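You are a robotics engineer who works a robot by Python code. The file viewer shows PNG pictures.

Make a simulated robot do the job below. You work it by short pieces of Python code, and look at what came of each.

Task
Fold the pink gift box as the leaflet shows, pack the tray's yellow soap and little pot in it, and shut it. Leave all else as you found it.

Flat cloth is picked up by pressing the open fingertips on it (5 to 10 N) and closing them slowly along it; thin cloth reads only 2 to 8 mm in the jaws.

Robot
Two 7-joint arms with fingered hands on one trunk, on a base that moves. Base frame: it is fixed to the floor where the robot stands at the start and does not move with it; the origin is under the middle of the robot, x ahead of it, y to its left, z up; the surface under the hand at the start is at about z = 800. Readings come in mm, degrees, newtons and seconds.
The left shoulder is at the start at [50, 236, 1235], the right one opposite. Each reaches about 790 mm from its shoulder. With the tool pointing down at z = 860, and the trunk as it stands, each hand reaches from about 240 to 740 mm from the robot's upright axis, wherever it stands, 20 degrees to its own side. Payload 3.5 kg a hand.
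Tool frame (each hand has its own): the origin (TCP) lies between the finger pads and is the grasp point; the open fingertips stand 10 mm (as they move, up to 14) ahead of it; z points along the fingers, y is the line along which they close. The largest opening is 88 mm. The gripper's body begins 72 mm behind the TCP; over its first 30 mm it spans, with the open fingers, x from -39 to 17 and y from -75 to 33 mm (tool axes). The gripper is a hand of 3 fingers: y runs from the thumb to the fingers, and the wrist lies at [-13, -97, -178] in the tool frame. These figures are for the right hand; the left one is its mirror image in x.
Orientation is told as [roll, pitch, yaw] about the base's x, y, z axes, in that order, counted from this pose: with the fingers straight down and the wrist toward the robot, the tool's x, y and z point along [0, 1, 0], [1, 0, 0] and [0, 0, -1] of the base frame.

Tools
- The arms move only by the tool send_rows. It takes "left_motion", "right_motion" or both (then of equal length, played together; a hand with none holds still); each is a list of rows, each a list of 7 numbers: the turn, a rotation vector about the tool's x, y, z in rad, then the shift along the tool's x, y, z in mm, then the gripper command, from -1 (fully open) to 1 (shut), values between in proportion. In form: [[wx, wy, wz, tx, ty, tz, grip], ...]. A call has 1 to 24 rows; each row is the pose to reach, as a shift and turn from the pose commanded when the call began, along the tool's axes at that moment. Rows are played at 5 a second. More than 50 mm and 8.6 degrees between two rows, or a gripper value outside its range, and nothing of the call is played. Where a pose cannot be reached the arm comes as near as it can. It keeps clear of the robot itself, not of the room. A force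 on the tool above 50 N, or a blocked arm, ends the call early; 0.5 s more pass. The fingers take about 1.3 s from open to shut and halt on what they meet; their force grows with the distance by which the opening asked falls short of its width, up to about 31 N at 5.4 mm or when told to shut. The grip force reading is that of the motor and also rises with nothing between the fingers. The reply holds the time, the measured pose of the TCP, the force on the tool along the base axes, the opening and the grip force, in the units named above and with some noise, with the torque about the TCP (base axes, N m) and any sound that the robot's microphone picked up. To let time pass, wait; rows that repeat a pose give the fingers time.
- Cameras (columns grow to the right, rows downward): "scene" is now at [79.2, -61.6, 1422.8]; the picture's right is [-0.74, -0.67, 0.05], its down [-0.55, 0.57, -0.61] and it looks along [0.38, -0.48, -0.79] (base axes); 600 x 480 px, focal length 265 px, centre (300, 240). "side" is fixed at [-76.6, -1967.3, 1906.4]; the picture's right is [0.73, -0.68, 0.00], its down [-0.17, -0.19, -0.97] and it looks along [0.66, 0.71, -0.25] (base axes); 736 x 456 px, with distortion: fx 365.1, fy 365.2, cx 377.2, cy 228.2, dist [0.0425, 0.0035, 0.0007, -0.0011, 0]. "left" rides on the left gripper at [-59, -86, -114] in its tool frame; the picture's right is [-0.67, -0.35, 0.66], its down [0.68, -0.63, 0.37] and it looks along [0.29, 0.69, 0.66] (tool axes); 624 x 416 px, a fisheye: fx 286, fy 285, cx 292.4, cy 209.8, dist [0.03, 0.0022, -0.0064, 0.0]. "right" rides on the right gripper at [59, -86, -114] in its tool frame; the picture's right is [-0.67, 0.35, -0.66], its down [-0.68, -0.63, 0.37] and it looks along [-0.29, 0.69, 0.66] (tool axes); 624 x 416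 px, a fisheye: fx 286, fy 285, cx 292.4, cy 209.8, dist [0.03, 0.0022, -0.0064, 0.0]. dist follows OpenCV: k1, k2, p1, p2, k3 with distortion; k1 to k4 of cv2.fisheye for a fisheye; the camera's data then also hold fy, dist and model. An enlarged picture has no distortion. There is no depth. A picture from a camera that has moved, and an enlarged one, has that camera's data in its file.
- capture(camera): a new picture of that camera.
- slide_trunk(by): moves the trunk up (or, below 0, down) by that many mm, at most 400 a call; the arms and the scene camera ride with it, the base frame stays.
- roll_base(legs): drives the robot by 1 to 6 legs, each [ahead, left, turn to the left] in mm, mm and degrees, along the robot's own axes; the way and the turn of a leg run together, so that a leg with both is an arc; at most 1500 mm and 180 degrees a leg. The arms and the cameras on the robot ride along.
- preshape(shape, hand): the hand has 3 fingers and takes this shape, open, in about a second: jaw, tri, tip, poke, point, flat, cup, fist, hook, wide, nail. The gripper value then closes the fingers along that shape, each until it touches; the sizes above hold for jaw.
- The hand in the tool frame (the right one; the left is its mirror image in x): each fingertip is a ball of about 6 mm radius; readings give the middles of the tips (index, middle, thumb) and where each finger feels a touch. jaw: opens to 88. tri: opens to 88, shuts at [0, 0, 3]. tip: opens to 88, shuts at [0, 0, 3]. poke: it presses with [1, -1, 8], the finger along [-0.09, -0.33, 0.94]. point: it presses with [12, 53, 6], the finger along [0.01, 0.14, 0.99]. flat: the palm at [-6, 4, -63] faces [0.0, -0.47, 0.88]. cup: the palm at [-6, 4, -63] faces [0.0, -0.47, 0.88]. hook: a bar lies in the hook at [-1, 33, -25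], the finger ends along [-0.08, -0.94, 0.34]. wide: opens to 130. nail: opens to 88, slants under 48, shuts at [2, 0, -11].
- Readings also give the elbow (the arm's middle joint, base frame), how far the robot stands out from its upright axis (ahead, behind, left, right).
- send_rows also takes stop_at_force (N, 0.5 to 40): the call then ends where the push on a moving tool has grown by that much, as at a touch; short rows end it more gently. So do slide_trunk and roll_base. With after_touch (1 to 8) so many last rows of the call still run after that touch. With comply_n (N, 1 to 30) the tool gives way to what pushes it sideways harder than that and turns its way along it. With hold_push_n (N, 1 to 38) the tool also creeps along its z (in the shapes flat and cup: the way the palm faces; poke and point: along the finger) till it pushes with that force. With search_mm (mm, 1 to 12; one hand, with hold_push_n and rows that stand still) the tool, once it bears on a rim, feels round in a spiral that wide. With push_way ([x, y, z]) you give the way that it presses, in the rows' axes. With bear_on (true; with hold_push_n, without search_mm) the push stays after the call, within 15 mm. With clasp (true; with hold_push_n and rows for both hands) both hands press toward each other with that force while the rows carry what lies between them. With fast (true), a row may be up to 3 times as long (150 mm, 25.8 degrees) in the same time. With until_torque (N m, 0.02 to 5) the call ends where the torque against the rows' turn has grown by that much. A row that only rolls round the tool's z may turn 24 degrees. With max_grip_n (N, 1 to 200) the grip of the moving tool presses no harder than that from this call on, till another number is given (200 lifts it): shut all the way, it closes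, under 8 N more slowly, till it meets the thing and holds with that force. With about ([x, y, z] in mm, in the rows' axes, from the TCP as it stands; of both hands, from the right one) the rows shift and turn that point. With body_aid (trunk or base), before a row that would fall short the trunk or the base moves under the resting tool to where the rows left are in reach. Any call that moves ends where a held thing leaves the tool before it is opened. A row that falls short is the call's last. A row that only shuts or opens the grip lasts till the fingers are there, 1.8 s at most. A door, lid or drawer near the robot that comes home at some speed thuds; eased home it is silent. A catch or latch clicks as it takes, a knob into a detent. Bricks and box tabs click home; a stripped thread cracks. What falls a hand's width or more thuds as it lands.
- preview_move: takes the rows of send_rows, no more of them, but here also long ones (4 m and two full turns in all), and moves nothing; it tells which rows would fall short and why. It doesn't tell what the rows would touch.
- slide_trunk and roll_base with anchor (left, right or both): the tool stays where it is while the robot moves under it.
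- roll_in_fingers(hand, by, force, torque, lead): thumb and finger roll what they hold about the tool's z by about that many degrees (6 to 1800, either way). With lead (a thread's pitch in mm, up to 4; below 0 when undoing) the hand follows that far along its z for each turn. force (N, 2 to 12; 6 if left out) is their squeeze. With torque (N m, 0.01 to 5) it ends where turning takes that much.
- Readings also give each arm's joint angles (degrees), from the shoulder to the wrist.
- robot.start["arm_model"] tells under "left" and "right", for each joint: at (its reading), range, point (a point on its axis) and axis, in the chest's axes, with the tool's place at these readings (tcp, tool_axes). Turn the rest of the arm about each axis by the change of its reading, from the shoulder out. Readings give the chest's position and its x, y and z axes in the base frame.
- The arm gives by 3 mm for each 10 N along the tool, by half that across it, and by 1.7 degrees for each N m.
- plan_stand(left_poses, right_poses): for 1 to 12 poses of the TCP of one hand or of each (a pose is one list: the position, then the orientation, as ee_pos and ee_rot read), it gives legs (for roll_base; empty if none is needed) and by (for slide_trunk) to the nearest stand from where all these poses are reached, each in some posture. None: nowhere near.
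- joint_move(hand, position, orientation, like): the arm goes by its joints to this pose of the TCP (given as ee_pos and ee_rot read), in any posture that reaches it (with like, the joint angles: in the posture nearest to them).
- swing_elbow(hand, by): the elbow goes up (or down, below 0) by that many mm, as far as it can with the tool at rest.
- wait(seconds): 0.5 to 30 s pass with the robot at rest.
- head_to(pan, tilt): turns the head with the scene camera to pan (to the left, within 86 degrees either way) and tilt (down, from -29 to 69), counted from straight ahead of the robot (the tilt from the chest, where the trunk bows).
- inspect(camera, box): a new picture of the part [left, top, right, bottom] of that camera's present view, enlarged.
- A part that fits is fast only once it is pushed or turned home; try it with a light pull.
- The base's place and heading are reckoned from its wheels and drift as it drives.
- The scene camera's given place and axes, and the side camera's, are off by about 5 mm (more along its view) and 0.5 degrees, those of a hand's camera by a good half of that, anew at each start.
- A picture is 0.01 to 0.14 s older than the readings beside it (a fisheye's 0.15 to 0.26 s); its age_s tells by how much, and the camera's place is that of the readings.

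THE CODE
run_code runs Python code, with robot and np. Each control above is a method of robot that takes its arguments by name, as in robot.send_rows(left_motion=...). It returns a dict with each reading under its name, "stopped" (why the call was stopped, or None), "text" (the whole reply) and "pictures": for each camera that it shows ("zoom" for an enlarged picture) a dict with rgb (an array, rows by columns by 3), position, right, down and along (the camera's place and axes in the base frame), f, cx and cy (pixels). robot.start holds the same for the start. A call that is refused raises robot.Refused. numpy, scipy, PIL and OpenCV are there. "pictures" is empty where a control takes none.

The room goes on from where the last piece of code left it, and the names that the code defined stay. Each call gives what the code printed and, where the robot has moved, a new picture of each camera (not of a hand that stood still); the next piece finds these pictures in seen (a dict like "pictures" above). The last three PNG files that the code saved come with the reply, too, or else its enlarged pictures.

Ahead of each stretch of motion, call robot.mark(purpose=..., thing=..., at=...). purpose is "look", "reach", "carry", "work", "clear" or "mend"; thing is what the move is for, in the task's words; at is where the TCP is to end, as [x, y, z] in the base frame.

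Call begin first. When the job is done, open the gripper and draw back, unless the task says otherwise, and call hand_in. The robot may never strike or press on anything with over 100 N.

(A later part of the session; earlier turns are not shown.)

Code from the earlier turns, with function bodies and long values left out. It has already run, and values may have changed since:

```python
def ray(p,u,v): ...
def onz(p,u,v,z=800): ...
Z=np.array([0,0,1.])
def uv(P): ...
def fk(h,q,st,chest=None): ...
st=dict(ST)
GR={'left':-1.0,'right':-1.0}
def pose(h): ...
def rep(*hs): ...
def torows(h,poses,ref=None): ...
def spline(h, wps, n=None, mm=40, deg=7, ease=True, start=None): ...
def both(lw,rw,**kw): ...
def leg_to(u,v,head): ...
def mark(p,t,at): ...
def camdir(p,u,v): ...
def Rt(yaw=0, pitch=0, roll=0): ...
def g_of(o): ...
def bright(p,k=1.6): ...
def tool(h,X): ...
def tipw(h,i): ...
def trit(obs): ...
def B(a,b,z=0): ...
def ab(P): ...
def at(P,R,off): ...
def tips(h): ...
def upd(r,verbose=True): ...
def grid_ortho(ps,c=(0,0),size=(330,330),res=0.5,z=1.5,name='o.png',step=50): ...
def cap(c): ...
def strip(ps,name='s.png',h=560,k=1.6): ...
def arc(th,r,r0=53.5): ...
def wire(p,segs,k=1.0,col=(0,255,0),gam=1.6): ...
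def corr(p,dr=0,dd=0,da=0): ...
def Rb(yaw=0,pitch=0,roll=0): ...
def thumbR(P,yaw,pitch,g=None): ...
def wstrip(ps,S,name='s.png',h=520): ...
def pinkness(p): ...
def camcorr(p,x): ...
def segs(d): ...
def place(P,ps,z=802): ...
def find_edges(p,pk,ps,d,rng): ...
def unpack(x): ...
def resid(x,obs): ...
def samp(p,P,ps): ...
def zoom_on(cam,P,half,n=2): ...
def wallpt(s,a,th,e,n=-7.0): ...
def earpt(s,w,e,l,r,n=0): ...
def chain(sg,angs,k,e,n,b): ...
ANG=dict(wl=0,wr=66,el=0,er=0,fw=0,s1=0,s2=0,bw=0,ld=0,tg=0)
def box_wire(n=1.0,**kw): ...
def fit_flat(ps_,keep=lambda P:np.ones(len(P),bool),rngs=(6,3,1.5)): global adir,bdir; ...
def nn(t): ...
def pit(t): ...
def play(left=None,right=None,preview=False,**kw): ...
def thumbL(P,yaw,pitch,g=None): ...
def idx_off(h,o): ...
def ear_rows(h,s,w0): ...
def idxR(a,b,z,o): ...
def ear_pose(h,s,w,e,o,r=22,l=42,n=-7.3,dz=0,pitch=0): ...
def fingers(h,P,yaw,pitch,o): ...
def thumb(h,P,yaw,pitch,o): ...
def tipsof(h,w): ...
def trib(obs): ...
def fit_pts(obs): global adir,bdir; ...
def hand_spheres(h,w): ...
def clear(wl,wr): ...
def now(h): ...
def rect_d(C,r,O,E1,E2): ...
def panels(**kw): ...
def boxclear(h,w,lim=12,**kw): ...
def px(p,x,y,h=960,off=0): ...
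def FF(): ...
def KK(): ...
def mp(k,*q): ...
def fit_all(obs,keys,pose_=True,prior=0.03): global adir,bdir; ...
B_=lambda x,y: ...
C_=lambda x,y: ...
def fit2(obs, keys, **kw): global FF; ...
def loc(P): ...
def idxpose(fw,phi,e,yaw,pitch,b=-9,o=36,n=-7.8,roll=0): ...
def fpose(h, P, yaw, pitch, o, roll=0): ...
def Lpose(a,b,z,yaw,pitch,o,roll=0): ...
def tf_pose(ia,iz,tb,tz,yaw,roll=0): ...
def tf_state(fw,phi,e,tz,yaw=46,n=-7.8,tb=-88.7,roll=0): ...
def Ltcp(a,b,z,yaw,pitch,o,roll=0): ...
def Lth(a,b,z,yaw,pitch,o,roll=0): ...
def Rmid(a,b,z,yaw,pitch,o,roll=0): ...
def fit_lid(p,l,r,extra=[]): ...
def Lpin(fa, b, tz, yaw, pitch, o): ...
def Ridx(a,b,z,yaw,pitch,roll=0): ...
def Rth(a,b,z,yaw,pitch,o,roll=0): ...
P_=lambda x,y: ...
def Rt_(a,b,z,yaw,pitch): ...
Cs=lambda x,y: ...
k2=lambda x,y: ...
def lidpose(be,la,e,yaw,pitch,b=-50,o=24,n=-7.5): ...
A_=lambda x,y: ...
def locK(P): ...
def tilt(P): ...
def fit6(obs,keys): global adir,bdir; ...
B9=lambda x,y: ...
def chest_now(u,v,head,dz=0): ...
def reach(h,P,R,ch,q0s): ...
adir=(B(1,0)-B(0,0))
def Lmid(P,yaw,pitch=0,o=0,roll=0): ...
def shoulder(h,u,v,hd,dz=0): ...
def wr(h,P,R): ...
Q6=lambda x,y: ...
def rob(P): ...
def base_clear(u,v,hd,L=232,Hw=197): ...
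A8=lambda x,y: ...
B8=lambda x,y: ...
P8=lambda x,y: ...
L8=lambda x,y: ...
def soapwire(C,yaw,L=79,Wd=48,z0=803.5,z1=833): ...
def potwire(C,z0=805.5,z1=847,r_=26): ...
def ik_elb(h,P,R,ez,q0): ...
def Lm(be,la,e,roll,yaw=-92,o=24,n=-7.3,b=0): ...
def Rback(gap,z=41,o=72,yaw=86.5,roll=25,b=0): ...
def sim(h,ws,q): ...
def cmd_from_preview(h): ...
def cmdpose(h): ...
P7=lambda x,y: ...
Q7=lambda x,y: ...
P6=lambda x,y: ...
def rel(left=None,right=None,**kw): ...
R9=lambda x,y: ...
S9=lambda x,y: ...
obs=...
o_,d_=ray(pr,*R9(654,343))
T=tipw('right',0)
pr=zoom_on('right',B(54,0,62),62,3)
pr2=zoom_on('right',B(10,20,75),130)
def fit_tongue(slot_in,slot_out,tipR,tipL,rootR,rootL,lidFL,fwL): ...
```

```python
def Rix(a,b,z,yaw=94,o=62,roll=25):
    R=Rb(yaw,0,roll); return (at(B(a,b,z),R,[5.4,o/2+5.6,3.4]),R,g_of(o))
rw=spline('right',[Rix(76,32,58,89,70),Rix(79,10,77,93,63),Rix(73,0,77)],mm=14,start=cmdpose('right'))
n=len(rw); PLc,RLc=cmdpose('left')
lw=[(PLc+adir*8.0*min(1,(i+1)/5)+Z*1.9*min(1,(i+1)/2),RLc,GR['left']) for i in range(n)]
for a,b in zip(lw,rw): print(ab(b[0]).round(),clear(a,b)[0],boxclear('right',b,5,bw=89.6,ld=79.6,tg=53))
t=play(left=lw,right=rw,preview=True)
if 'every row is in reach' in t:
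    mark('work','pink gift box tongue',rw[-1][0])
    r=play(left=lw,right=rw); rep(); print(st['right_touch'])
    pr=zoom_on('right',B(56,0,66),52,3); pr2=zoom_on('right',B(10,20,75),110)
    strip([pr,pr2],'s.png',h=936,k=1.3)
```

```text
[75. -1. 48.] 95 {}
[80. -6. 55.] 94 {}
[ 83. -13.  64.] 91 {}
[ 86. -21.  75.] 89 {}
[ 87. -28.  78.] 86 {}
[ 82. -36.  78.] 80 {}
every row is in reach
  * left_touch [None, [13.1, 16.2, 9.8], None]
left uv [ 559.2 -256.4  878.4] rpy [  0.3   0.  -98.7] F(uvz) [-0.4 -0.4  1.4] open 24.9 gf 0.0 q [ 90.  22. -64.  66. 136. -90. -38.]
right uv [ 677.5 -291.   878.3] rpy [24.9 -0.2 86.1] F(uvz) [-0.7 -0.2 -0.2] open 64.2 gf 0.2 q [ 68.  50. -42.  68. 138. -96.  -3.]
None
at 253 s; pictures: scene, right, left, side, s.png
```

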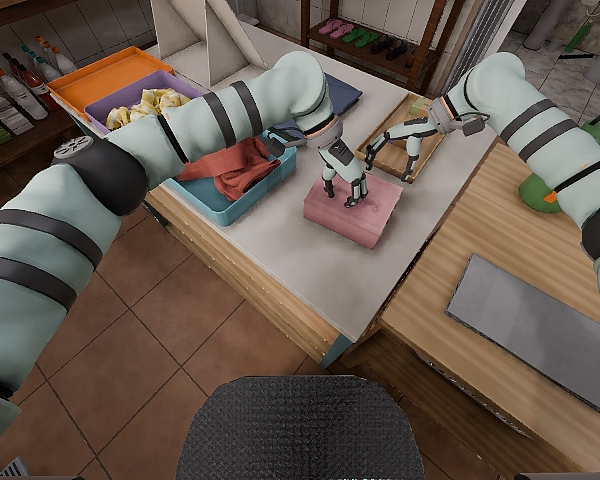

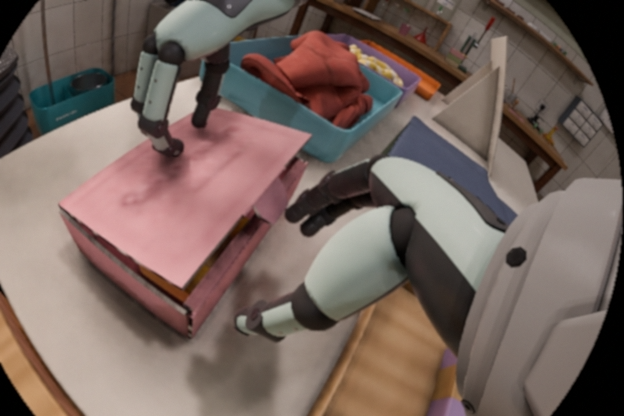

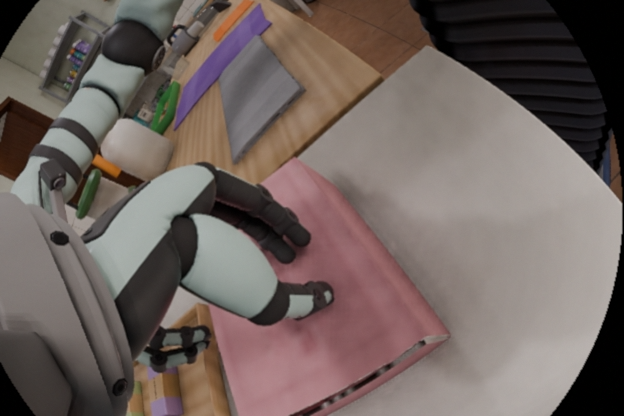

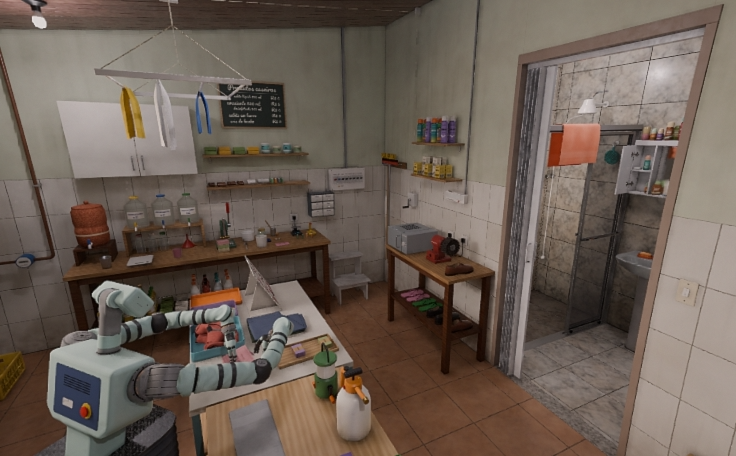

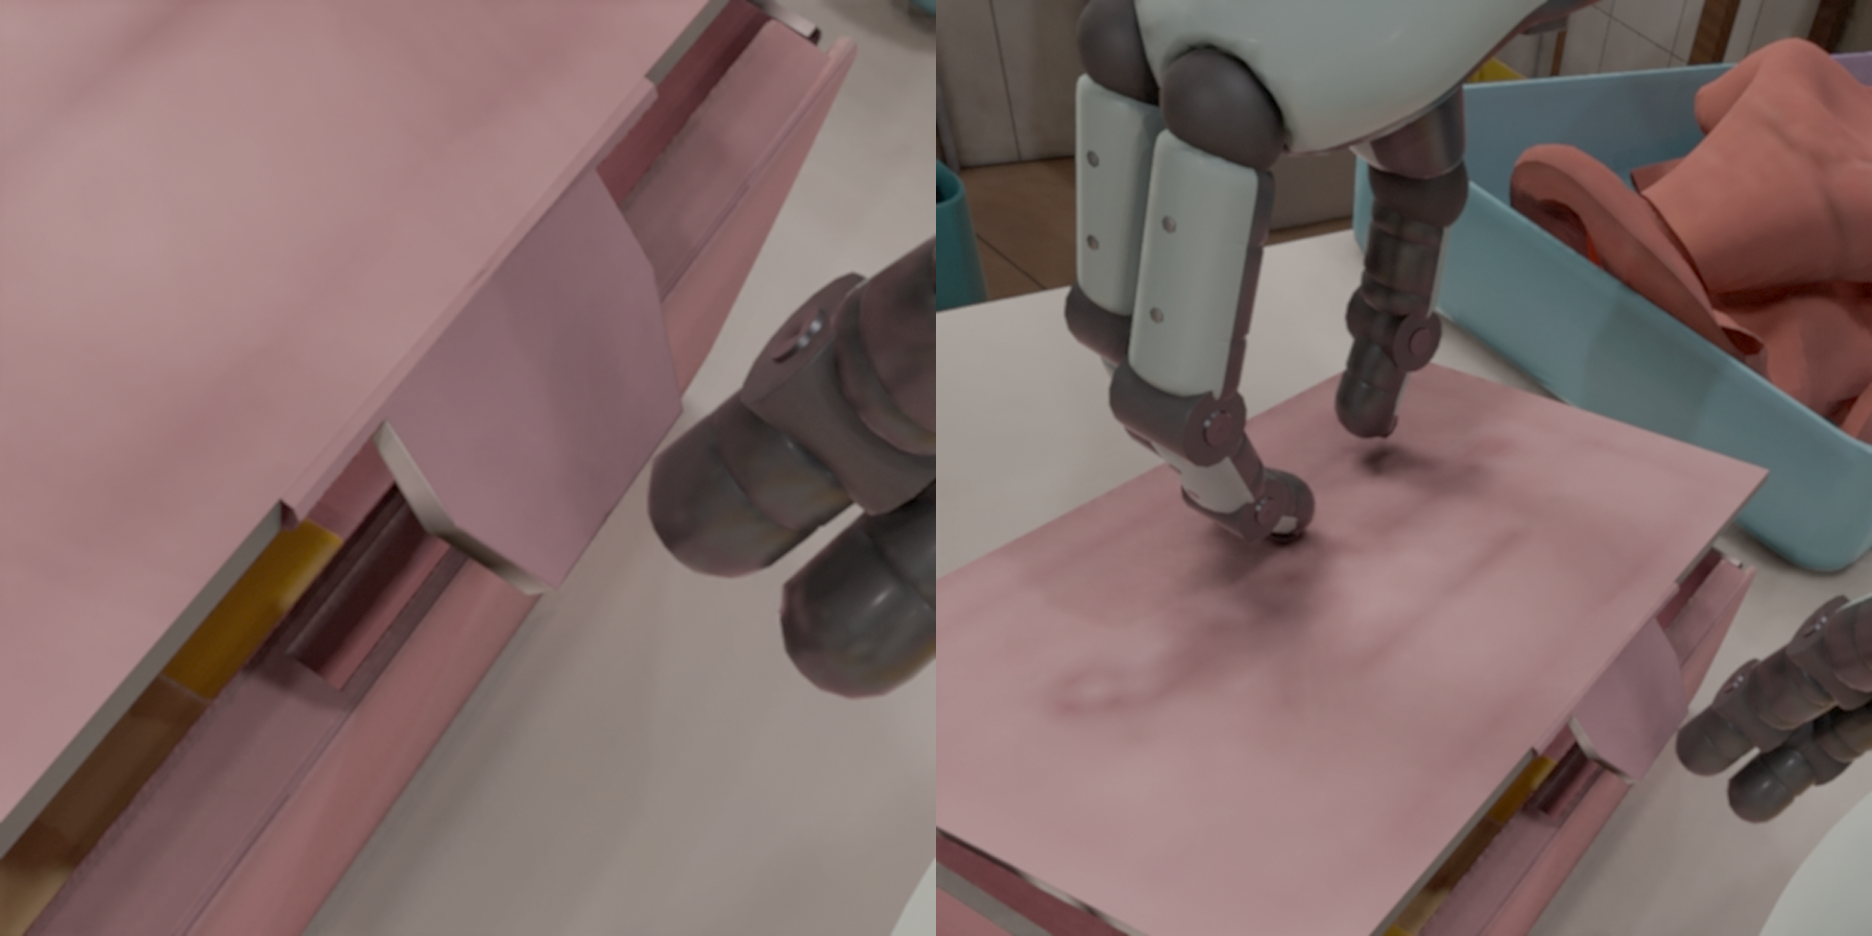

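```python
ANG.update(bw=89,ld=80)
fit_tongue((287,655),(342,691),(557,587),(682,408),(384,421),(595,168),(1769,470),(1755,569))
o_,d_=ray(pr,*px(pr,720,503,936)); T=tipw('right',0); print('idx ray miss',ab(o_+d_*((T-o_)@d_))-ab(T),'radius',71/1.5/pr['f']*np.linalg.norm(T-o_), 'cam',ab(pr['position']))
print('cmd-meas',ab(B(0,0,0)+cmd_from_preview('right')),ab(B(0,0,0)+cmd_from_preview('left')))
wstrip([pr,pr2],box_wire(-1.25),'s.png',h=936)
```

```text
pose [ 591.5 -268.9    9.4] {'bw': 89.4, 'ld': 78.0, 'tg': 52.4}
[0.3 0.4 0.3 0.5 0.5 0.7 0.7 0.6]
phi 12.6 tip [65.  -0.  69.8] outer [65.8 -0.  70.8] inner [64.2 -0.  68.9] hinge [50.7 -0.  81.8]
left mid [-19.9   0.7  75.2] (np.float64(40.4), np.float64(-8.9)) right [array([72.6, -0.5, 76. ]), array([84.8,  1.9, 70.9]), array([ 83.1, -73. ,  74.8])]
idx ray miss [ 0.2 -0.3 -0.3] radius 5.092687834955025 cam [  82.1 -121.7  205.5]
cmd-meas [-0.7 -0.3  0.3] [-1.9  0.  -1.2]
at 253 s; pictures: scene, side, s.png
```

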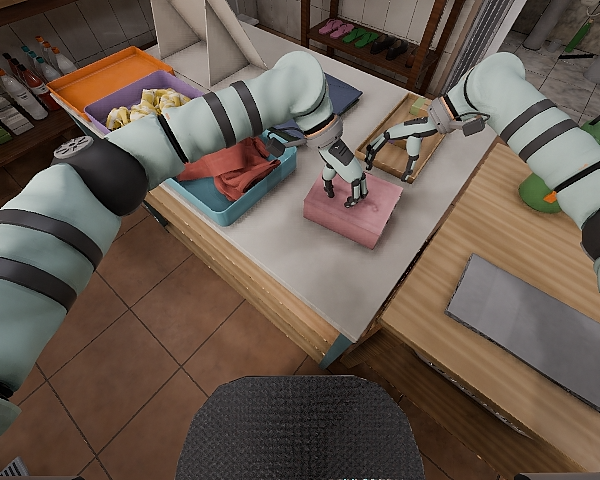

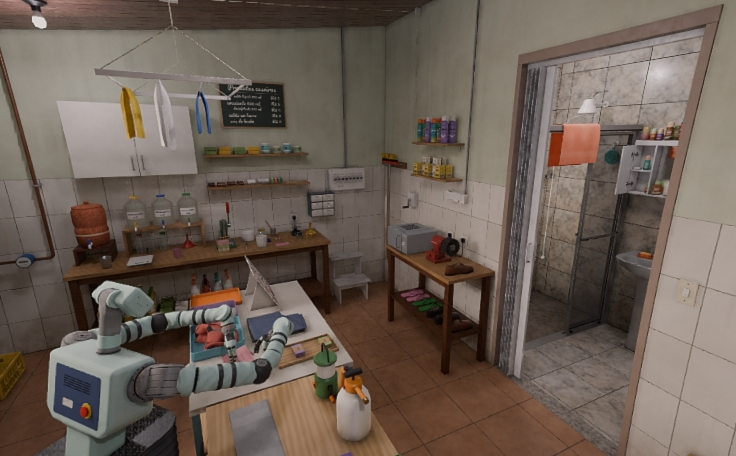

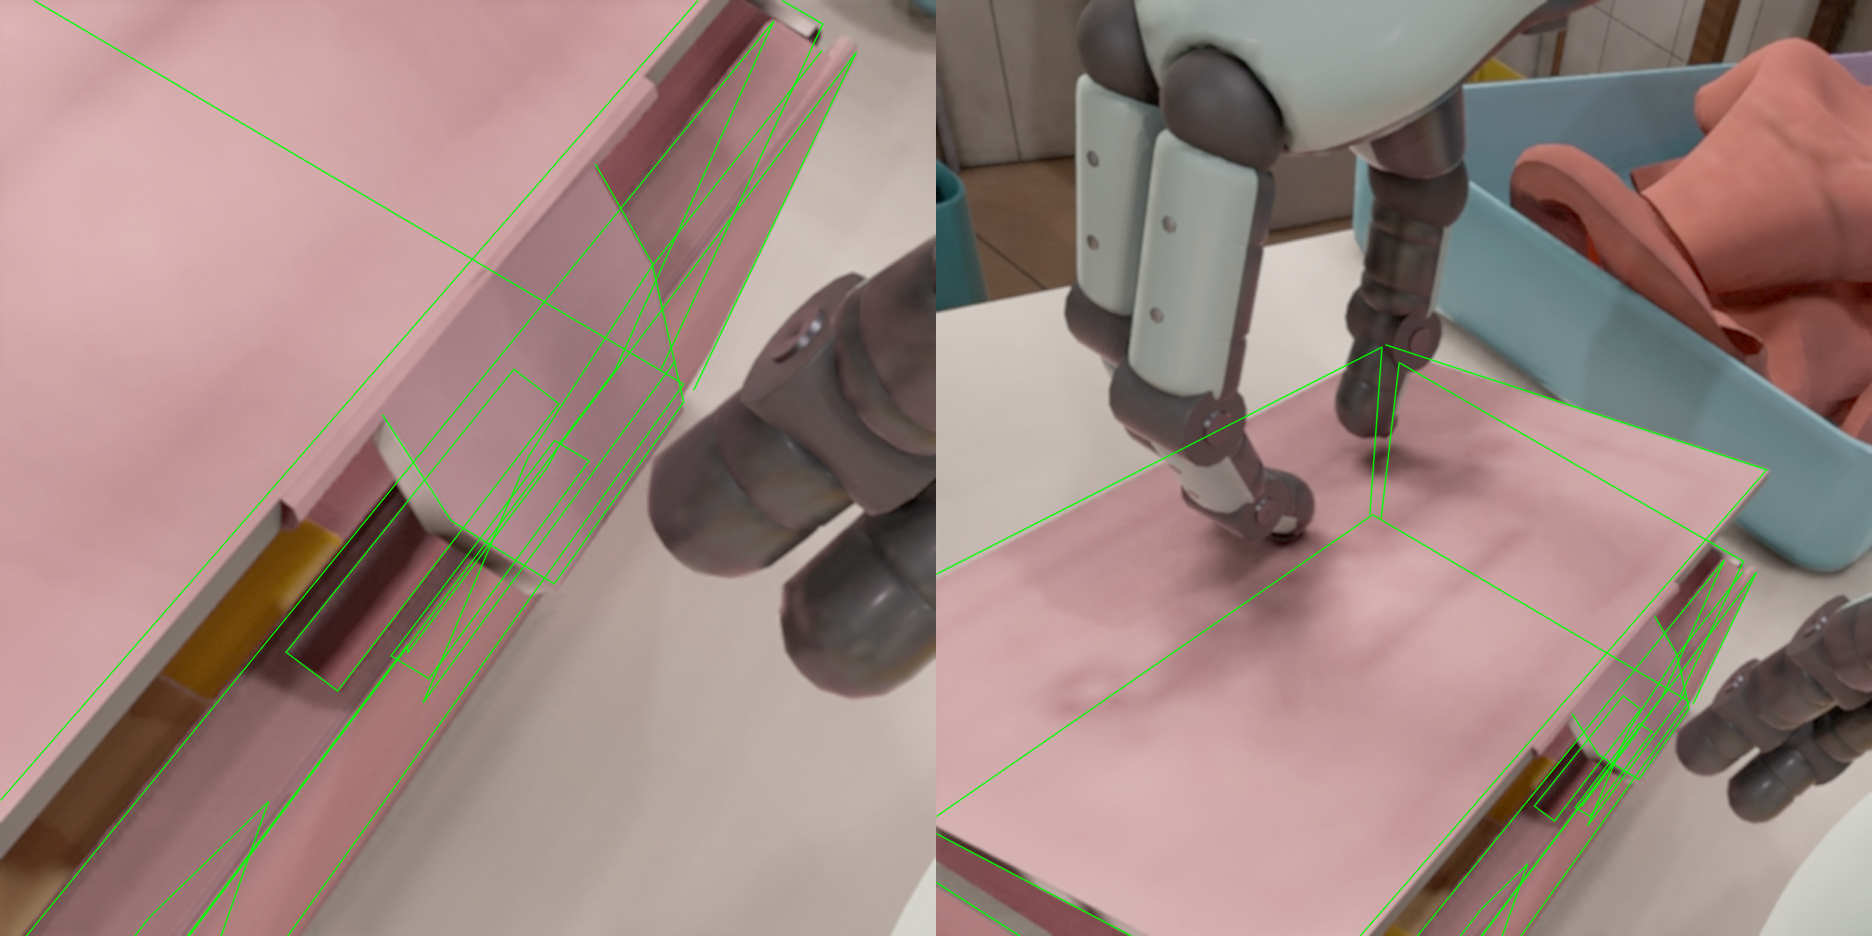

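```python
mark('work','pink gift box tongue',pose('right')[0]-adir*12.6-Z*7.3)
r=rel(right=[(-3.4,0,-0.7),(-6.6,0,-3.7),(-10.0,0,-6.1),(-12.6,0,-7.3)]); rep(); print([ab(tipw('right',i)) for i in range(3)])
pr=zoom_on('right',B(54,-4,64),45,3); pr2=zoom_on('right',B(10,20,75),110); ps_=zoom_on('side',B(50,0,65),10)
strip([pr,pr2],'s.png',h=936,k=1.3); strip([ps_],'s2.png',h=600,k=1.5)
```

```text
* left_touch [None, [12.4, 16.1, 9.6], None]
  * right_touch [[8.3, 39.1, 9.8], None, None]
left uv [ 559.1 -256.4  878.2] rpy [  0.3   0.1 -98.7] F(uvz) [-0.9  0.6  0.9] open 24.7 gf 0.1 q [ 90.  22. -64.  66. 136. -90. -38.]
right uv [ 663.5 -292.7  871.2] rpy [24.9 -0.2 86. ] F(uvz) [0.4 0.  0.3] open 64.2 gf 0.0 q [ 66.  51. -41.  72. 136. -93.  -2.]
[array([58.6,  0.2, 68.9]), array([70.7,  2.6, 63.8]), array([ 68.9, -72.4,  67.7])]
at 254 s; pictures: scene, right, side, s.png, s2.png
```

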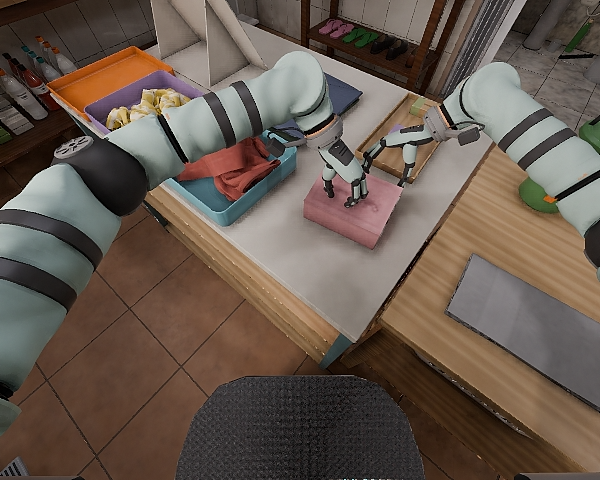

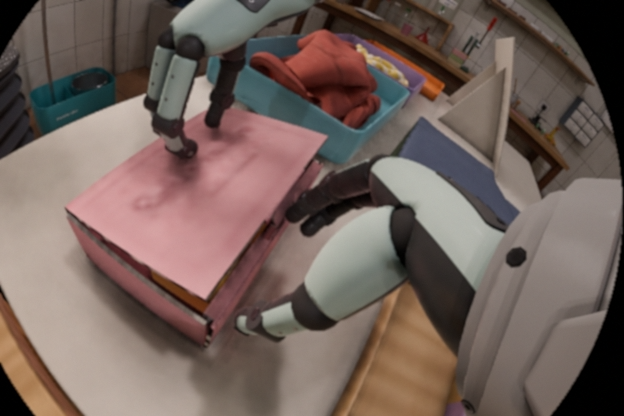

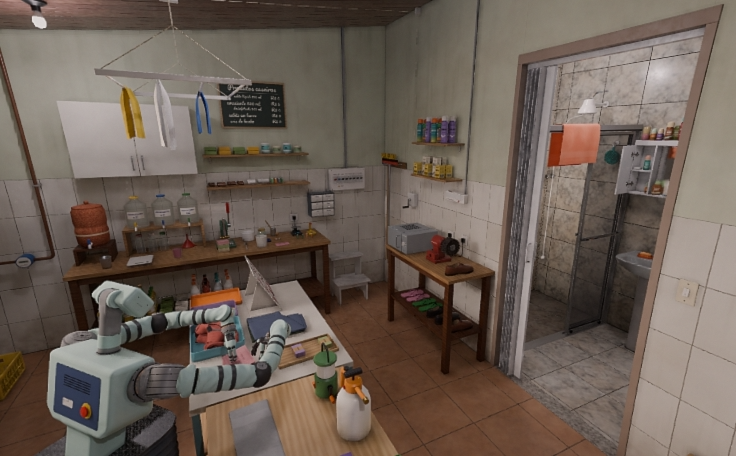

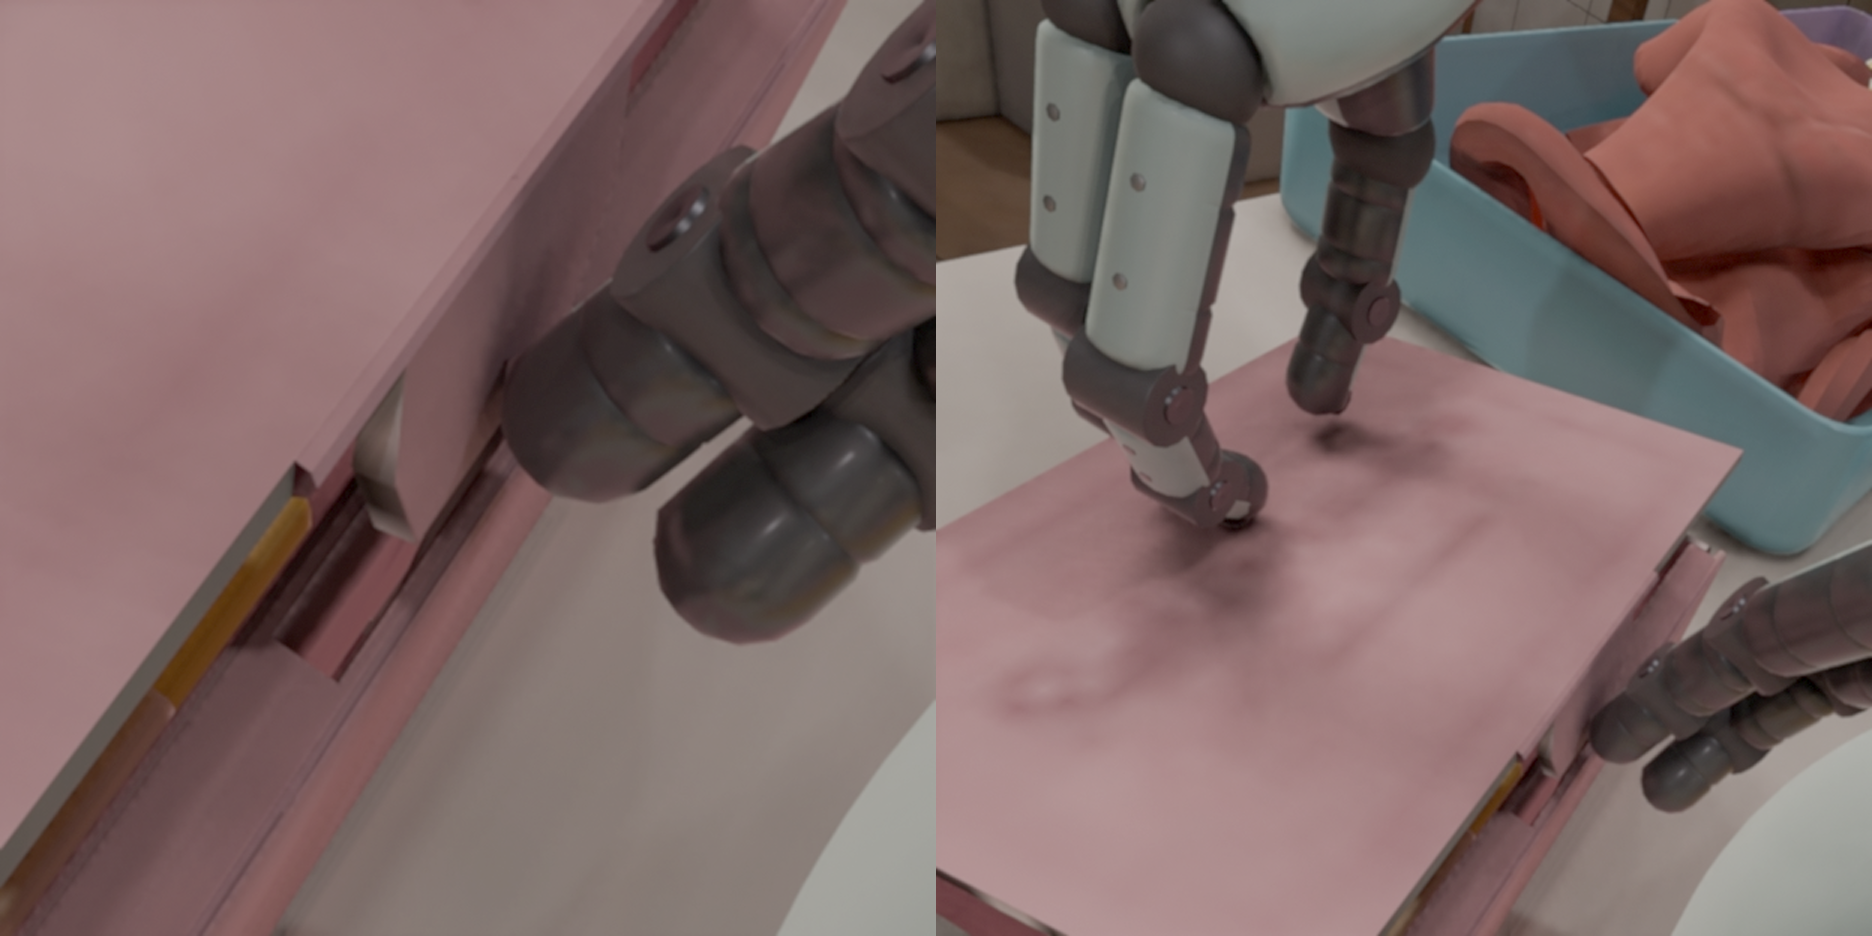

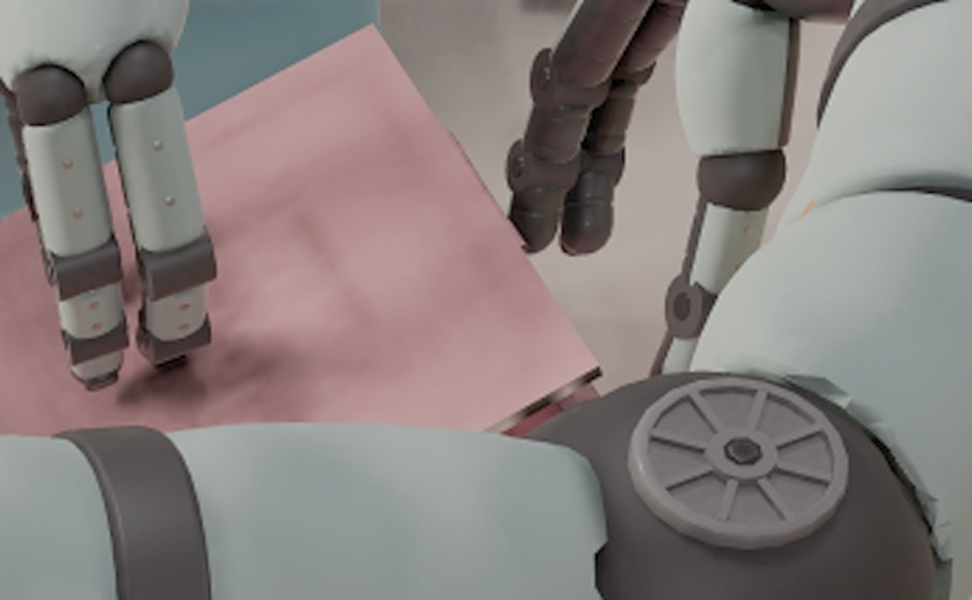

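```python
ANG.update(tg=95)
fit_tongue((275,644),(338,681),(415,541),None,(404,372),(634,50),(1742,453),(1724,553))
for n_,q in[('outer',(415,541)),('inner',(374,524))]:
    print(n_,[ab(onz(pr,*px(pr,*q,936),800.5+z)).tolist() for z in(59,62,65)])
print('slot',[ab(onz(pr,*px(pr,*q,936),800.5+56.3)).tolist() for q in[(275,644),(338,681)]],'cam',ab(pr['position']))
print('cmd-meas',ab(B(0,0,0)+cmd_from_preview('right')),ab(B(0,0,0)+cmd_from_preview('left')))
wstrip([pr,pr2],box_wire(-1.25),'s.png',h=936)
```

```text
pose [ 589.8 -269.5    9.3] {'bw': 89.2, 'ld': 78.4, 'tg': 91.1}
[0.7 0.2 0.5 0.4 1.2 1.  0.9]
phi 12.5 tip [54.3 -0.  63.2] outer [55.5 -0.  63.4] inner [53.  -0.  62.9] hinge [50.6 -0.  81.5]
left mid [-19.6   0.4  75.1] (np.float64(40.9), np.float64(-8.9)) right [array([60.4,  0.7, 68.9]), array([72.5,  3.1, 63.8]), array([ 70.8, -71.9,  67.7])]
outer [[55.1550912755662, -7.957927654412843, 59.0], [55.46525549890898, -10.407977585508199, 62.0], [55.775419722251854, -12.85802751660363, 65.0]]
inner [[52.451797003525215, -8.470917641083304, 59.0], [52.82011369123226, -10.909932283779845, 62.0], [53.18843037893942, -13.348946926476348, 65.0]]
slot [[51.441817863884786, -18.193196298538126, 56.299999999999955], [55.86020799751326, -18.133790473210084, 56.299999999999955]] cam [  69.6 -121.9  198.5]
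cmd-meas [ 1.2 -0.6  0. ] [-1.3 -0.1 -1.1]
at 254 s; pictures: scene, side, s.png
```

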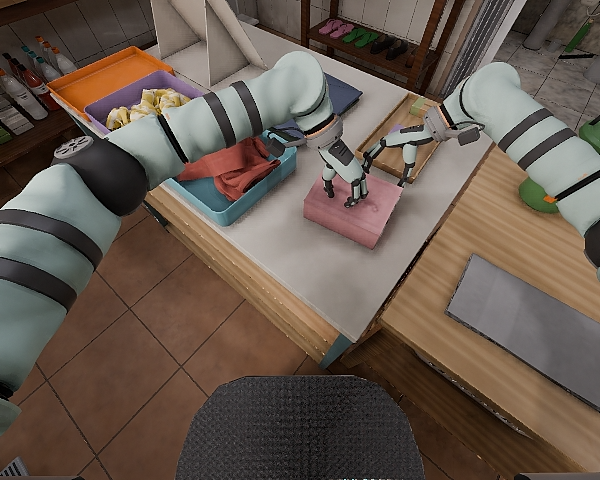

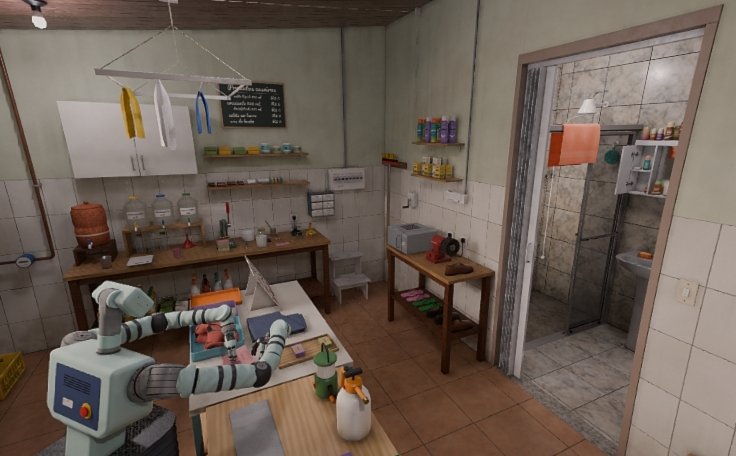

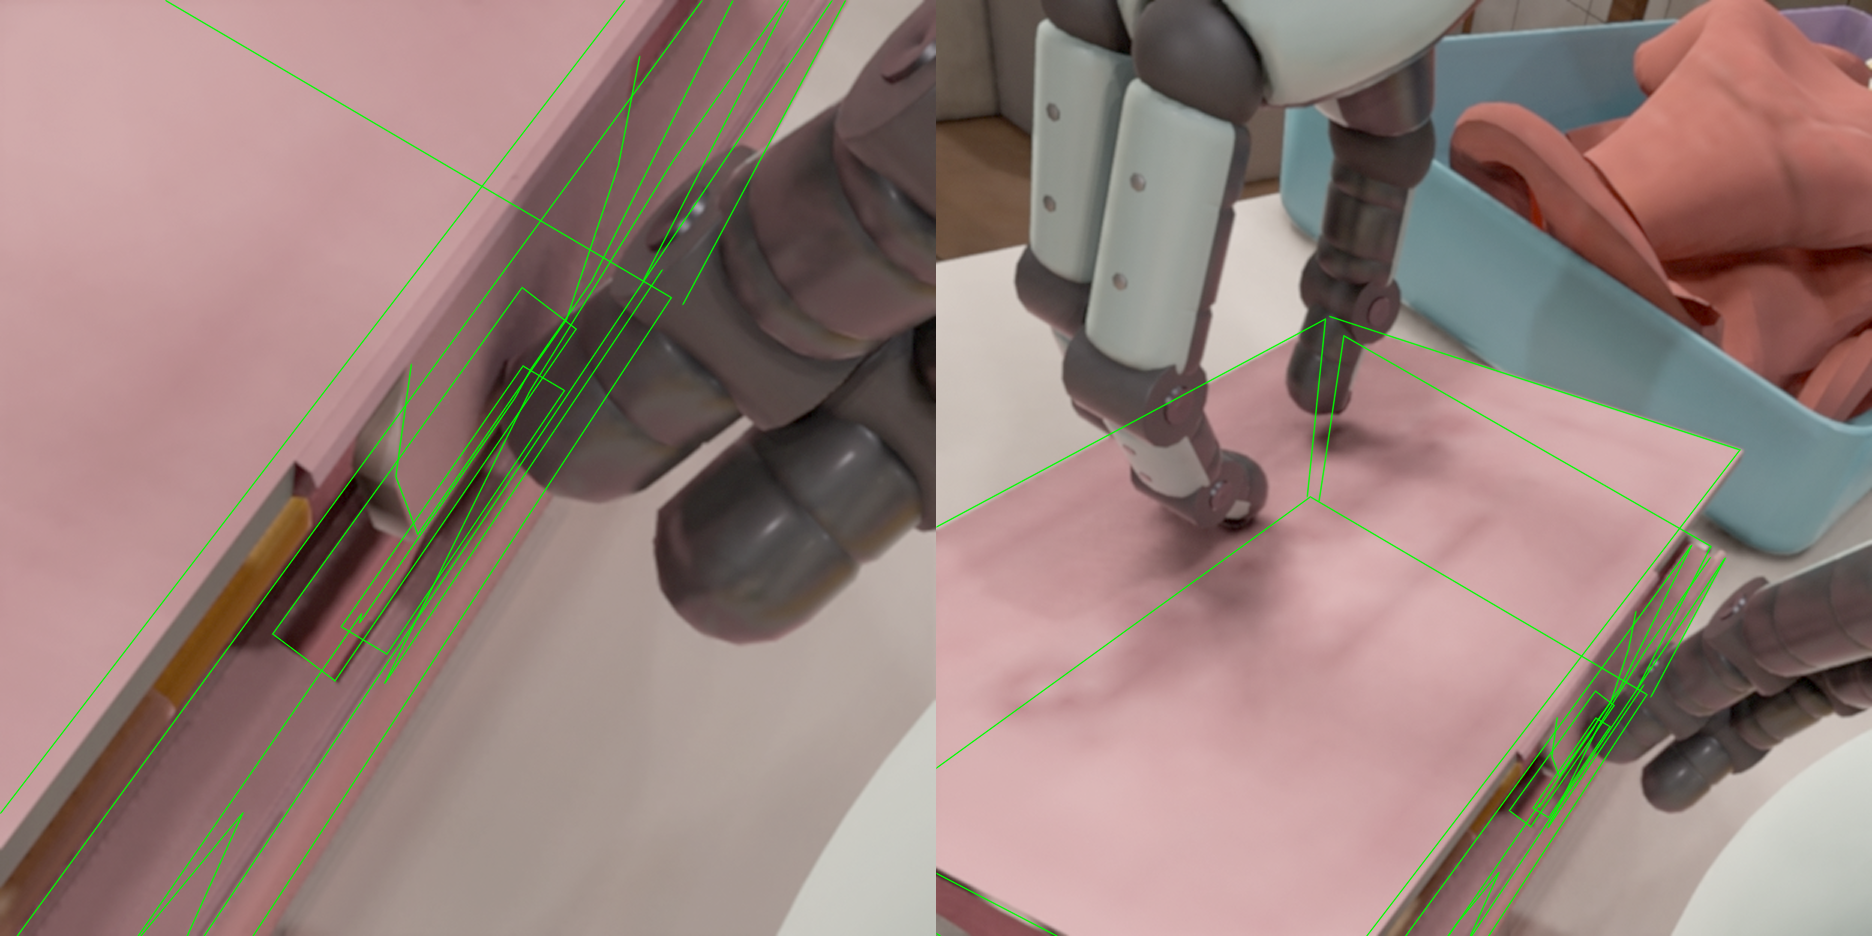

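```python
mark('work','pink gift box lid',pose('left')[0]-Z*4.9)
r=rel(left=[(0.2,0,-1.0),(0.4,0,-2.3),(0.6,0,-3.6),(0.8,0,-4.9)],right=[(-0.8,0,-1.2),(-1.1,0,-2.6),(-1.1,0,-3.4),(-1.1,0,-3.5)]); rep(); print([ab(tipw('right',i)) for i in range(3)],ab(tipw('left',1)))
pr=zoom_on('right',B(54,-4,60),45,3); pr2=zoom_on('right',B(10,20,70),110)
strip([pr,pr2],'s.png',h=936,k=1.3)
```

```text
* left_touch [None, [13.0, 15.9, 9.0], None]
  * right_touch [[8.2, 39.9, 9.5], None, None]
left uv [ 559.4 -257.4  876.5] rpy [  0.4  -0.3 -98.8] F(uvz) [-0.3 -0.8  7.2] open 24.8 gf 0.1 q [ 89.  22. -63.  65. 136. -90. -39.]
right uv [ 663.2 -294.   867.8] rpy [24.9 -0.2 86. ] F(uvz) [ 1.  -0.6  0.8] open 64.4 gf 0.1 q [ 66.  51. -41.  72. 136. -93.  -2.]
[array([59.4,  0.2, 66.7]), array([72. ,  1.8, 60.4]), array([ 70.3, -73.2,  64.3])] [-19.5  -0.6  73.6]
at 255 s; pictures: scene, side, s.png
```

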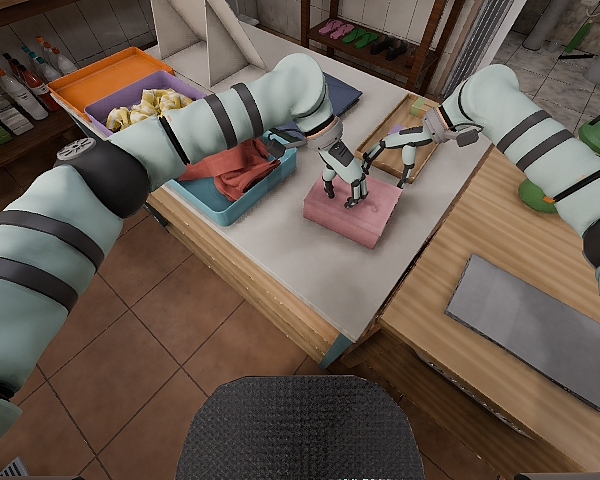

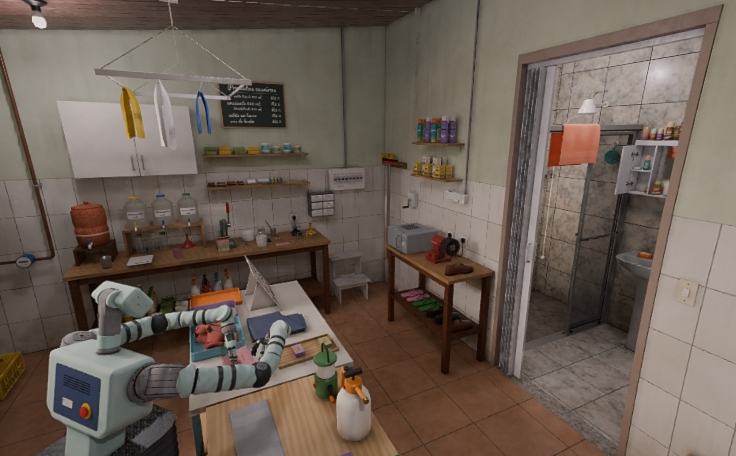

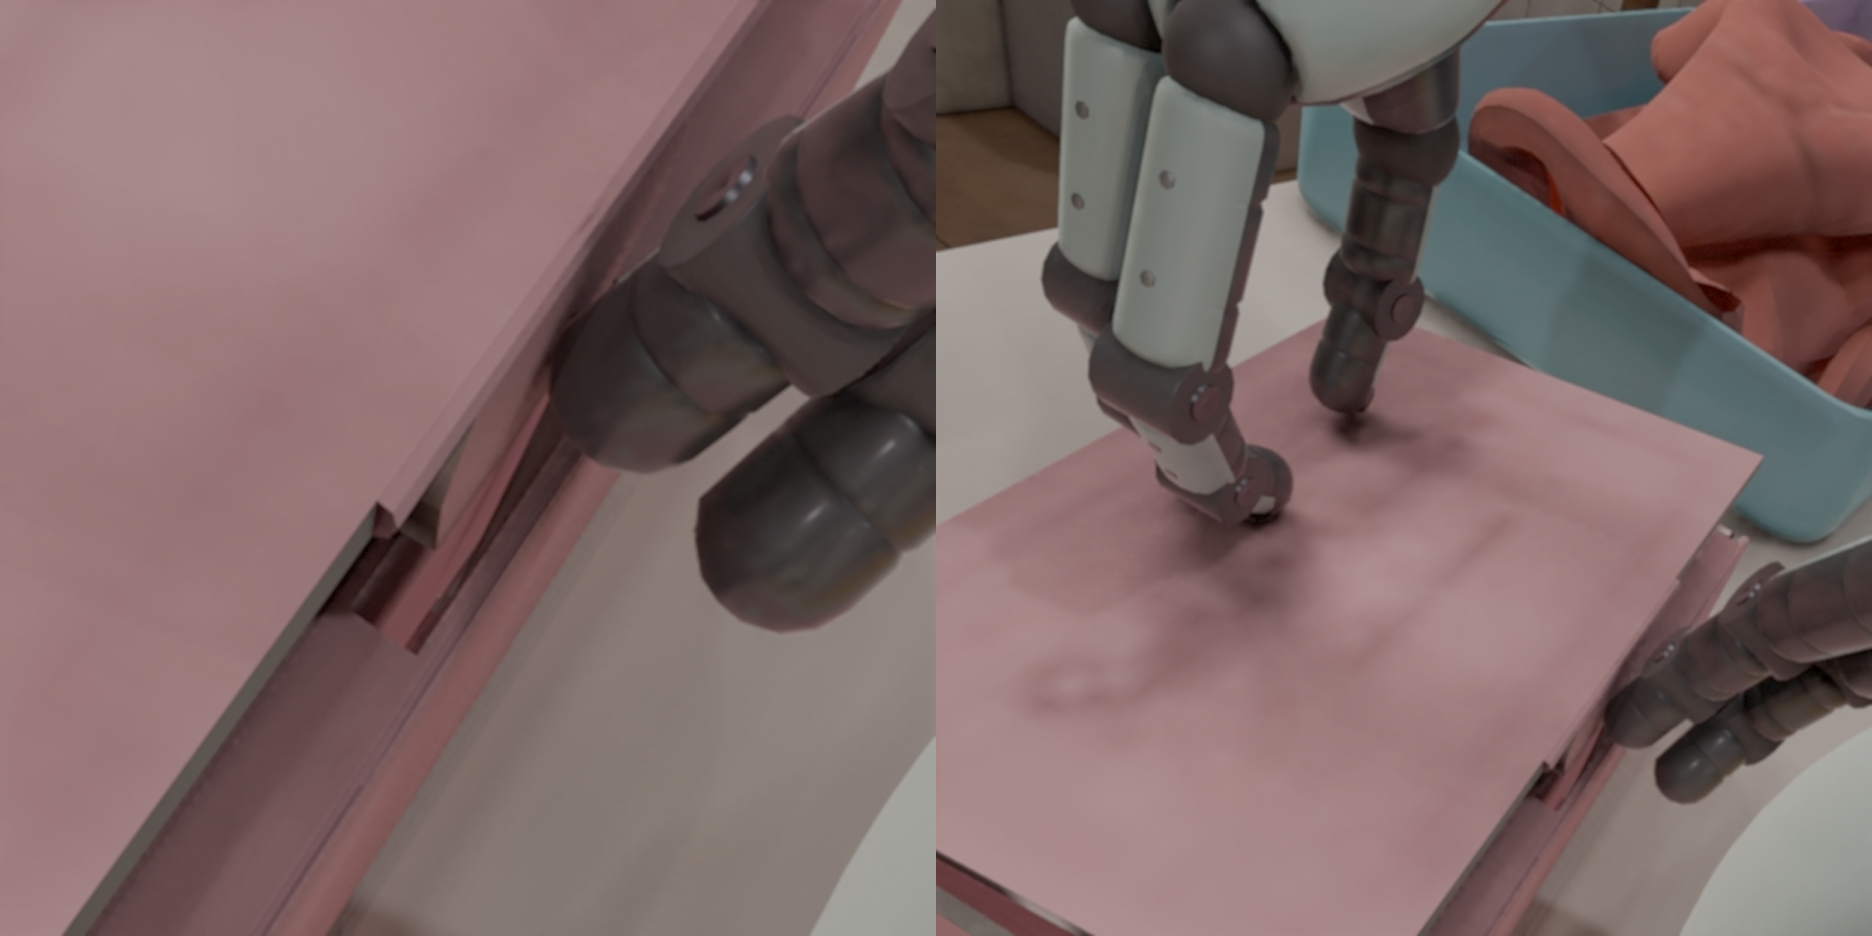

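```python
ANG.update(tg=100,ld=81)
fit_tongue((355,612),(417,654),(436,548),None,(470,426),None,(1762,457),(1750,541))
print('outer',[ab(onz(pr,*px(pr,436,548,936),800.5+z)).tolist() for z in(54,56.3,58)])
print('slot',[ab(onz(pr,*px(pr,*q,936),800.5+56.3)).tolist() for q in[(355,612),(417,654)]],'cam',ab(pr['position']))
pr3=zoom_on('right',B(53,-10,56),22,4); strip([pr3],'s.png',h=936,k=1.9)
```

```text
pose [ 591.7 -268.4    9.2] {'bw': 89.3, 'ld': 81.2, 'tg': 99.4}
[0.3 0.1 0.2 0.6 0.6 0.7]
phi 9.5 tip [51.8 -0.  57.2] outer [53.   0.  57.2] inner [50.5 -0.  57.2] hinge [51.7  0.  75.9]
left mid [-21.5  -1.5  73.6] (np.float64(38.2), np.float64(-9.8)) right [array([57.4, -0.5, 66.7]), array([69.9,  1.2, 60.4]), array([ 68.5, -73.8,  64.3])]
outer [[52.728324150690426, -8.600265845359075, 54.0], [52.97899811332031, -10.441887990702103, 56.299999999999955], [53.1642788683076, -11.803086967694762, 58.0]]
slot [[51.186513452905054, -17.848428674298127, 56.299999999999955], [55.70534662299501, -18.135467181725545, 56.299999999999955]] cam [  68.2 -122.5  196.3]
at 255 s; pictures: s.png
```

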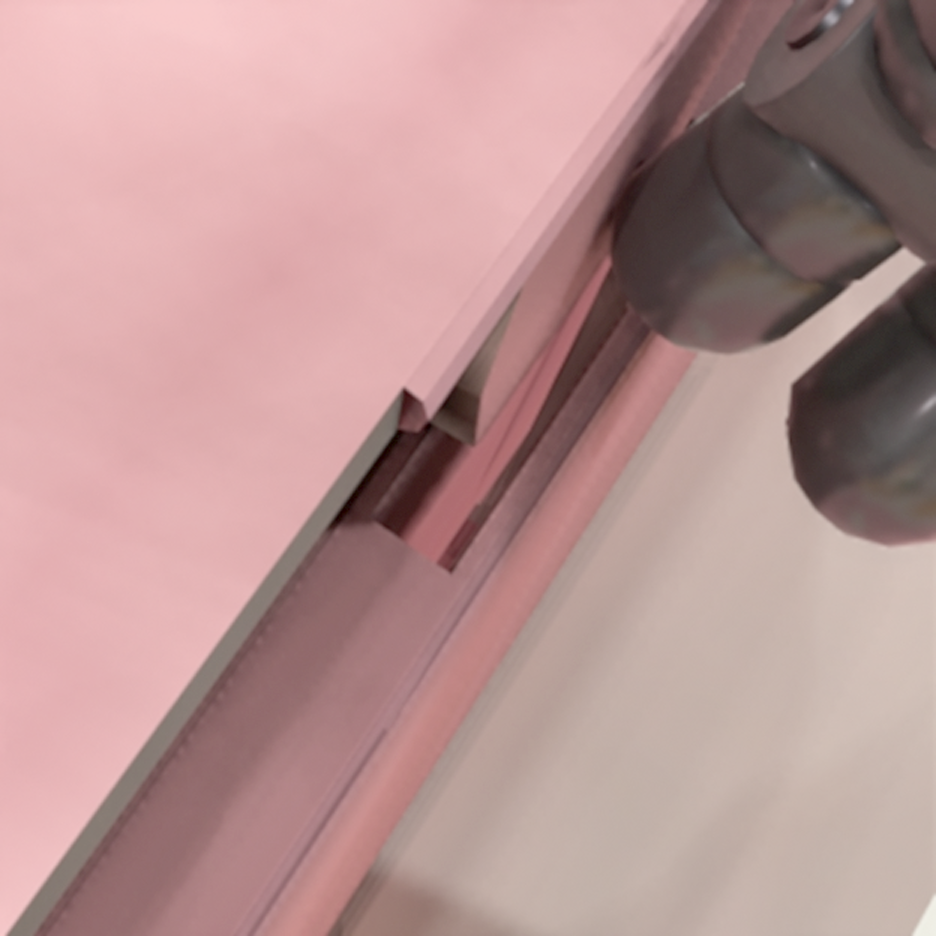

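```python
mark('mend','pink gift box tongue',pose('left')[0]-Z*1.2)
r=rel(left=[(0.2,0,1.2),(0.3,0,1.7),(0.4,0,0.8),(0.5,0,-0.3),(0.6,0,-1.2)],right=[(1.2,0,0),(1.6,0,0)]); rep(); print([ab(tipw('right',i)) for i in range(3)],ab(tipw('left',1)))
pr=zoom_on('right',B(54,-4,60),45,3); pr2=zoom_on('right',B(10,20,70),110)
strip([pr,pr2],'s.png',h=936,k=1.5)
```

```text
* left_touch [None, [12.4, 15.0, 8.1], None]
left uv [ 559.5 -257.9  876.2] rpy [  0.5  -0.3 -98.8] F(uvz) [-1.9  0.4  8.3] open 24.7 gf 0.1 q [ 89.  21. -63.  64. 136. -90. -39.]
right uv [ 664.5 -293.8  867.4] rpy [24.9 -0.2 86.1] F(uvz) [ 0.2 -0.4 -0.1] open 63.7 gf 0.0 q [ 66.  51. -41.  71. 136. -93.  -3.]
[array([58.8, -0.4, 66.5]), array([71.2,  1.2, 60. ]), array([ 69.9, -73.8,  63.9])] [-21.7  -2.1  73.6]
at 257 s; pictures: scene, side, s.png
```

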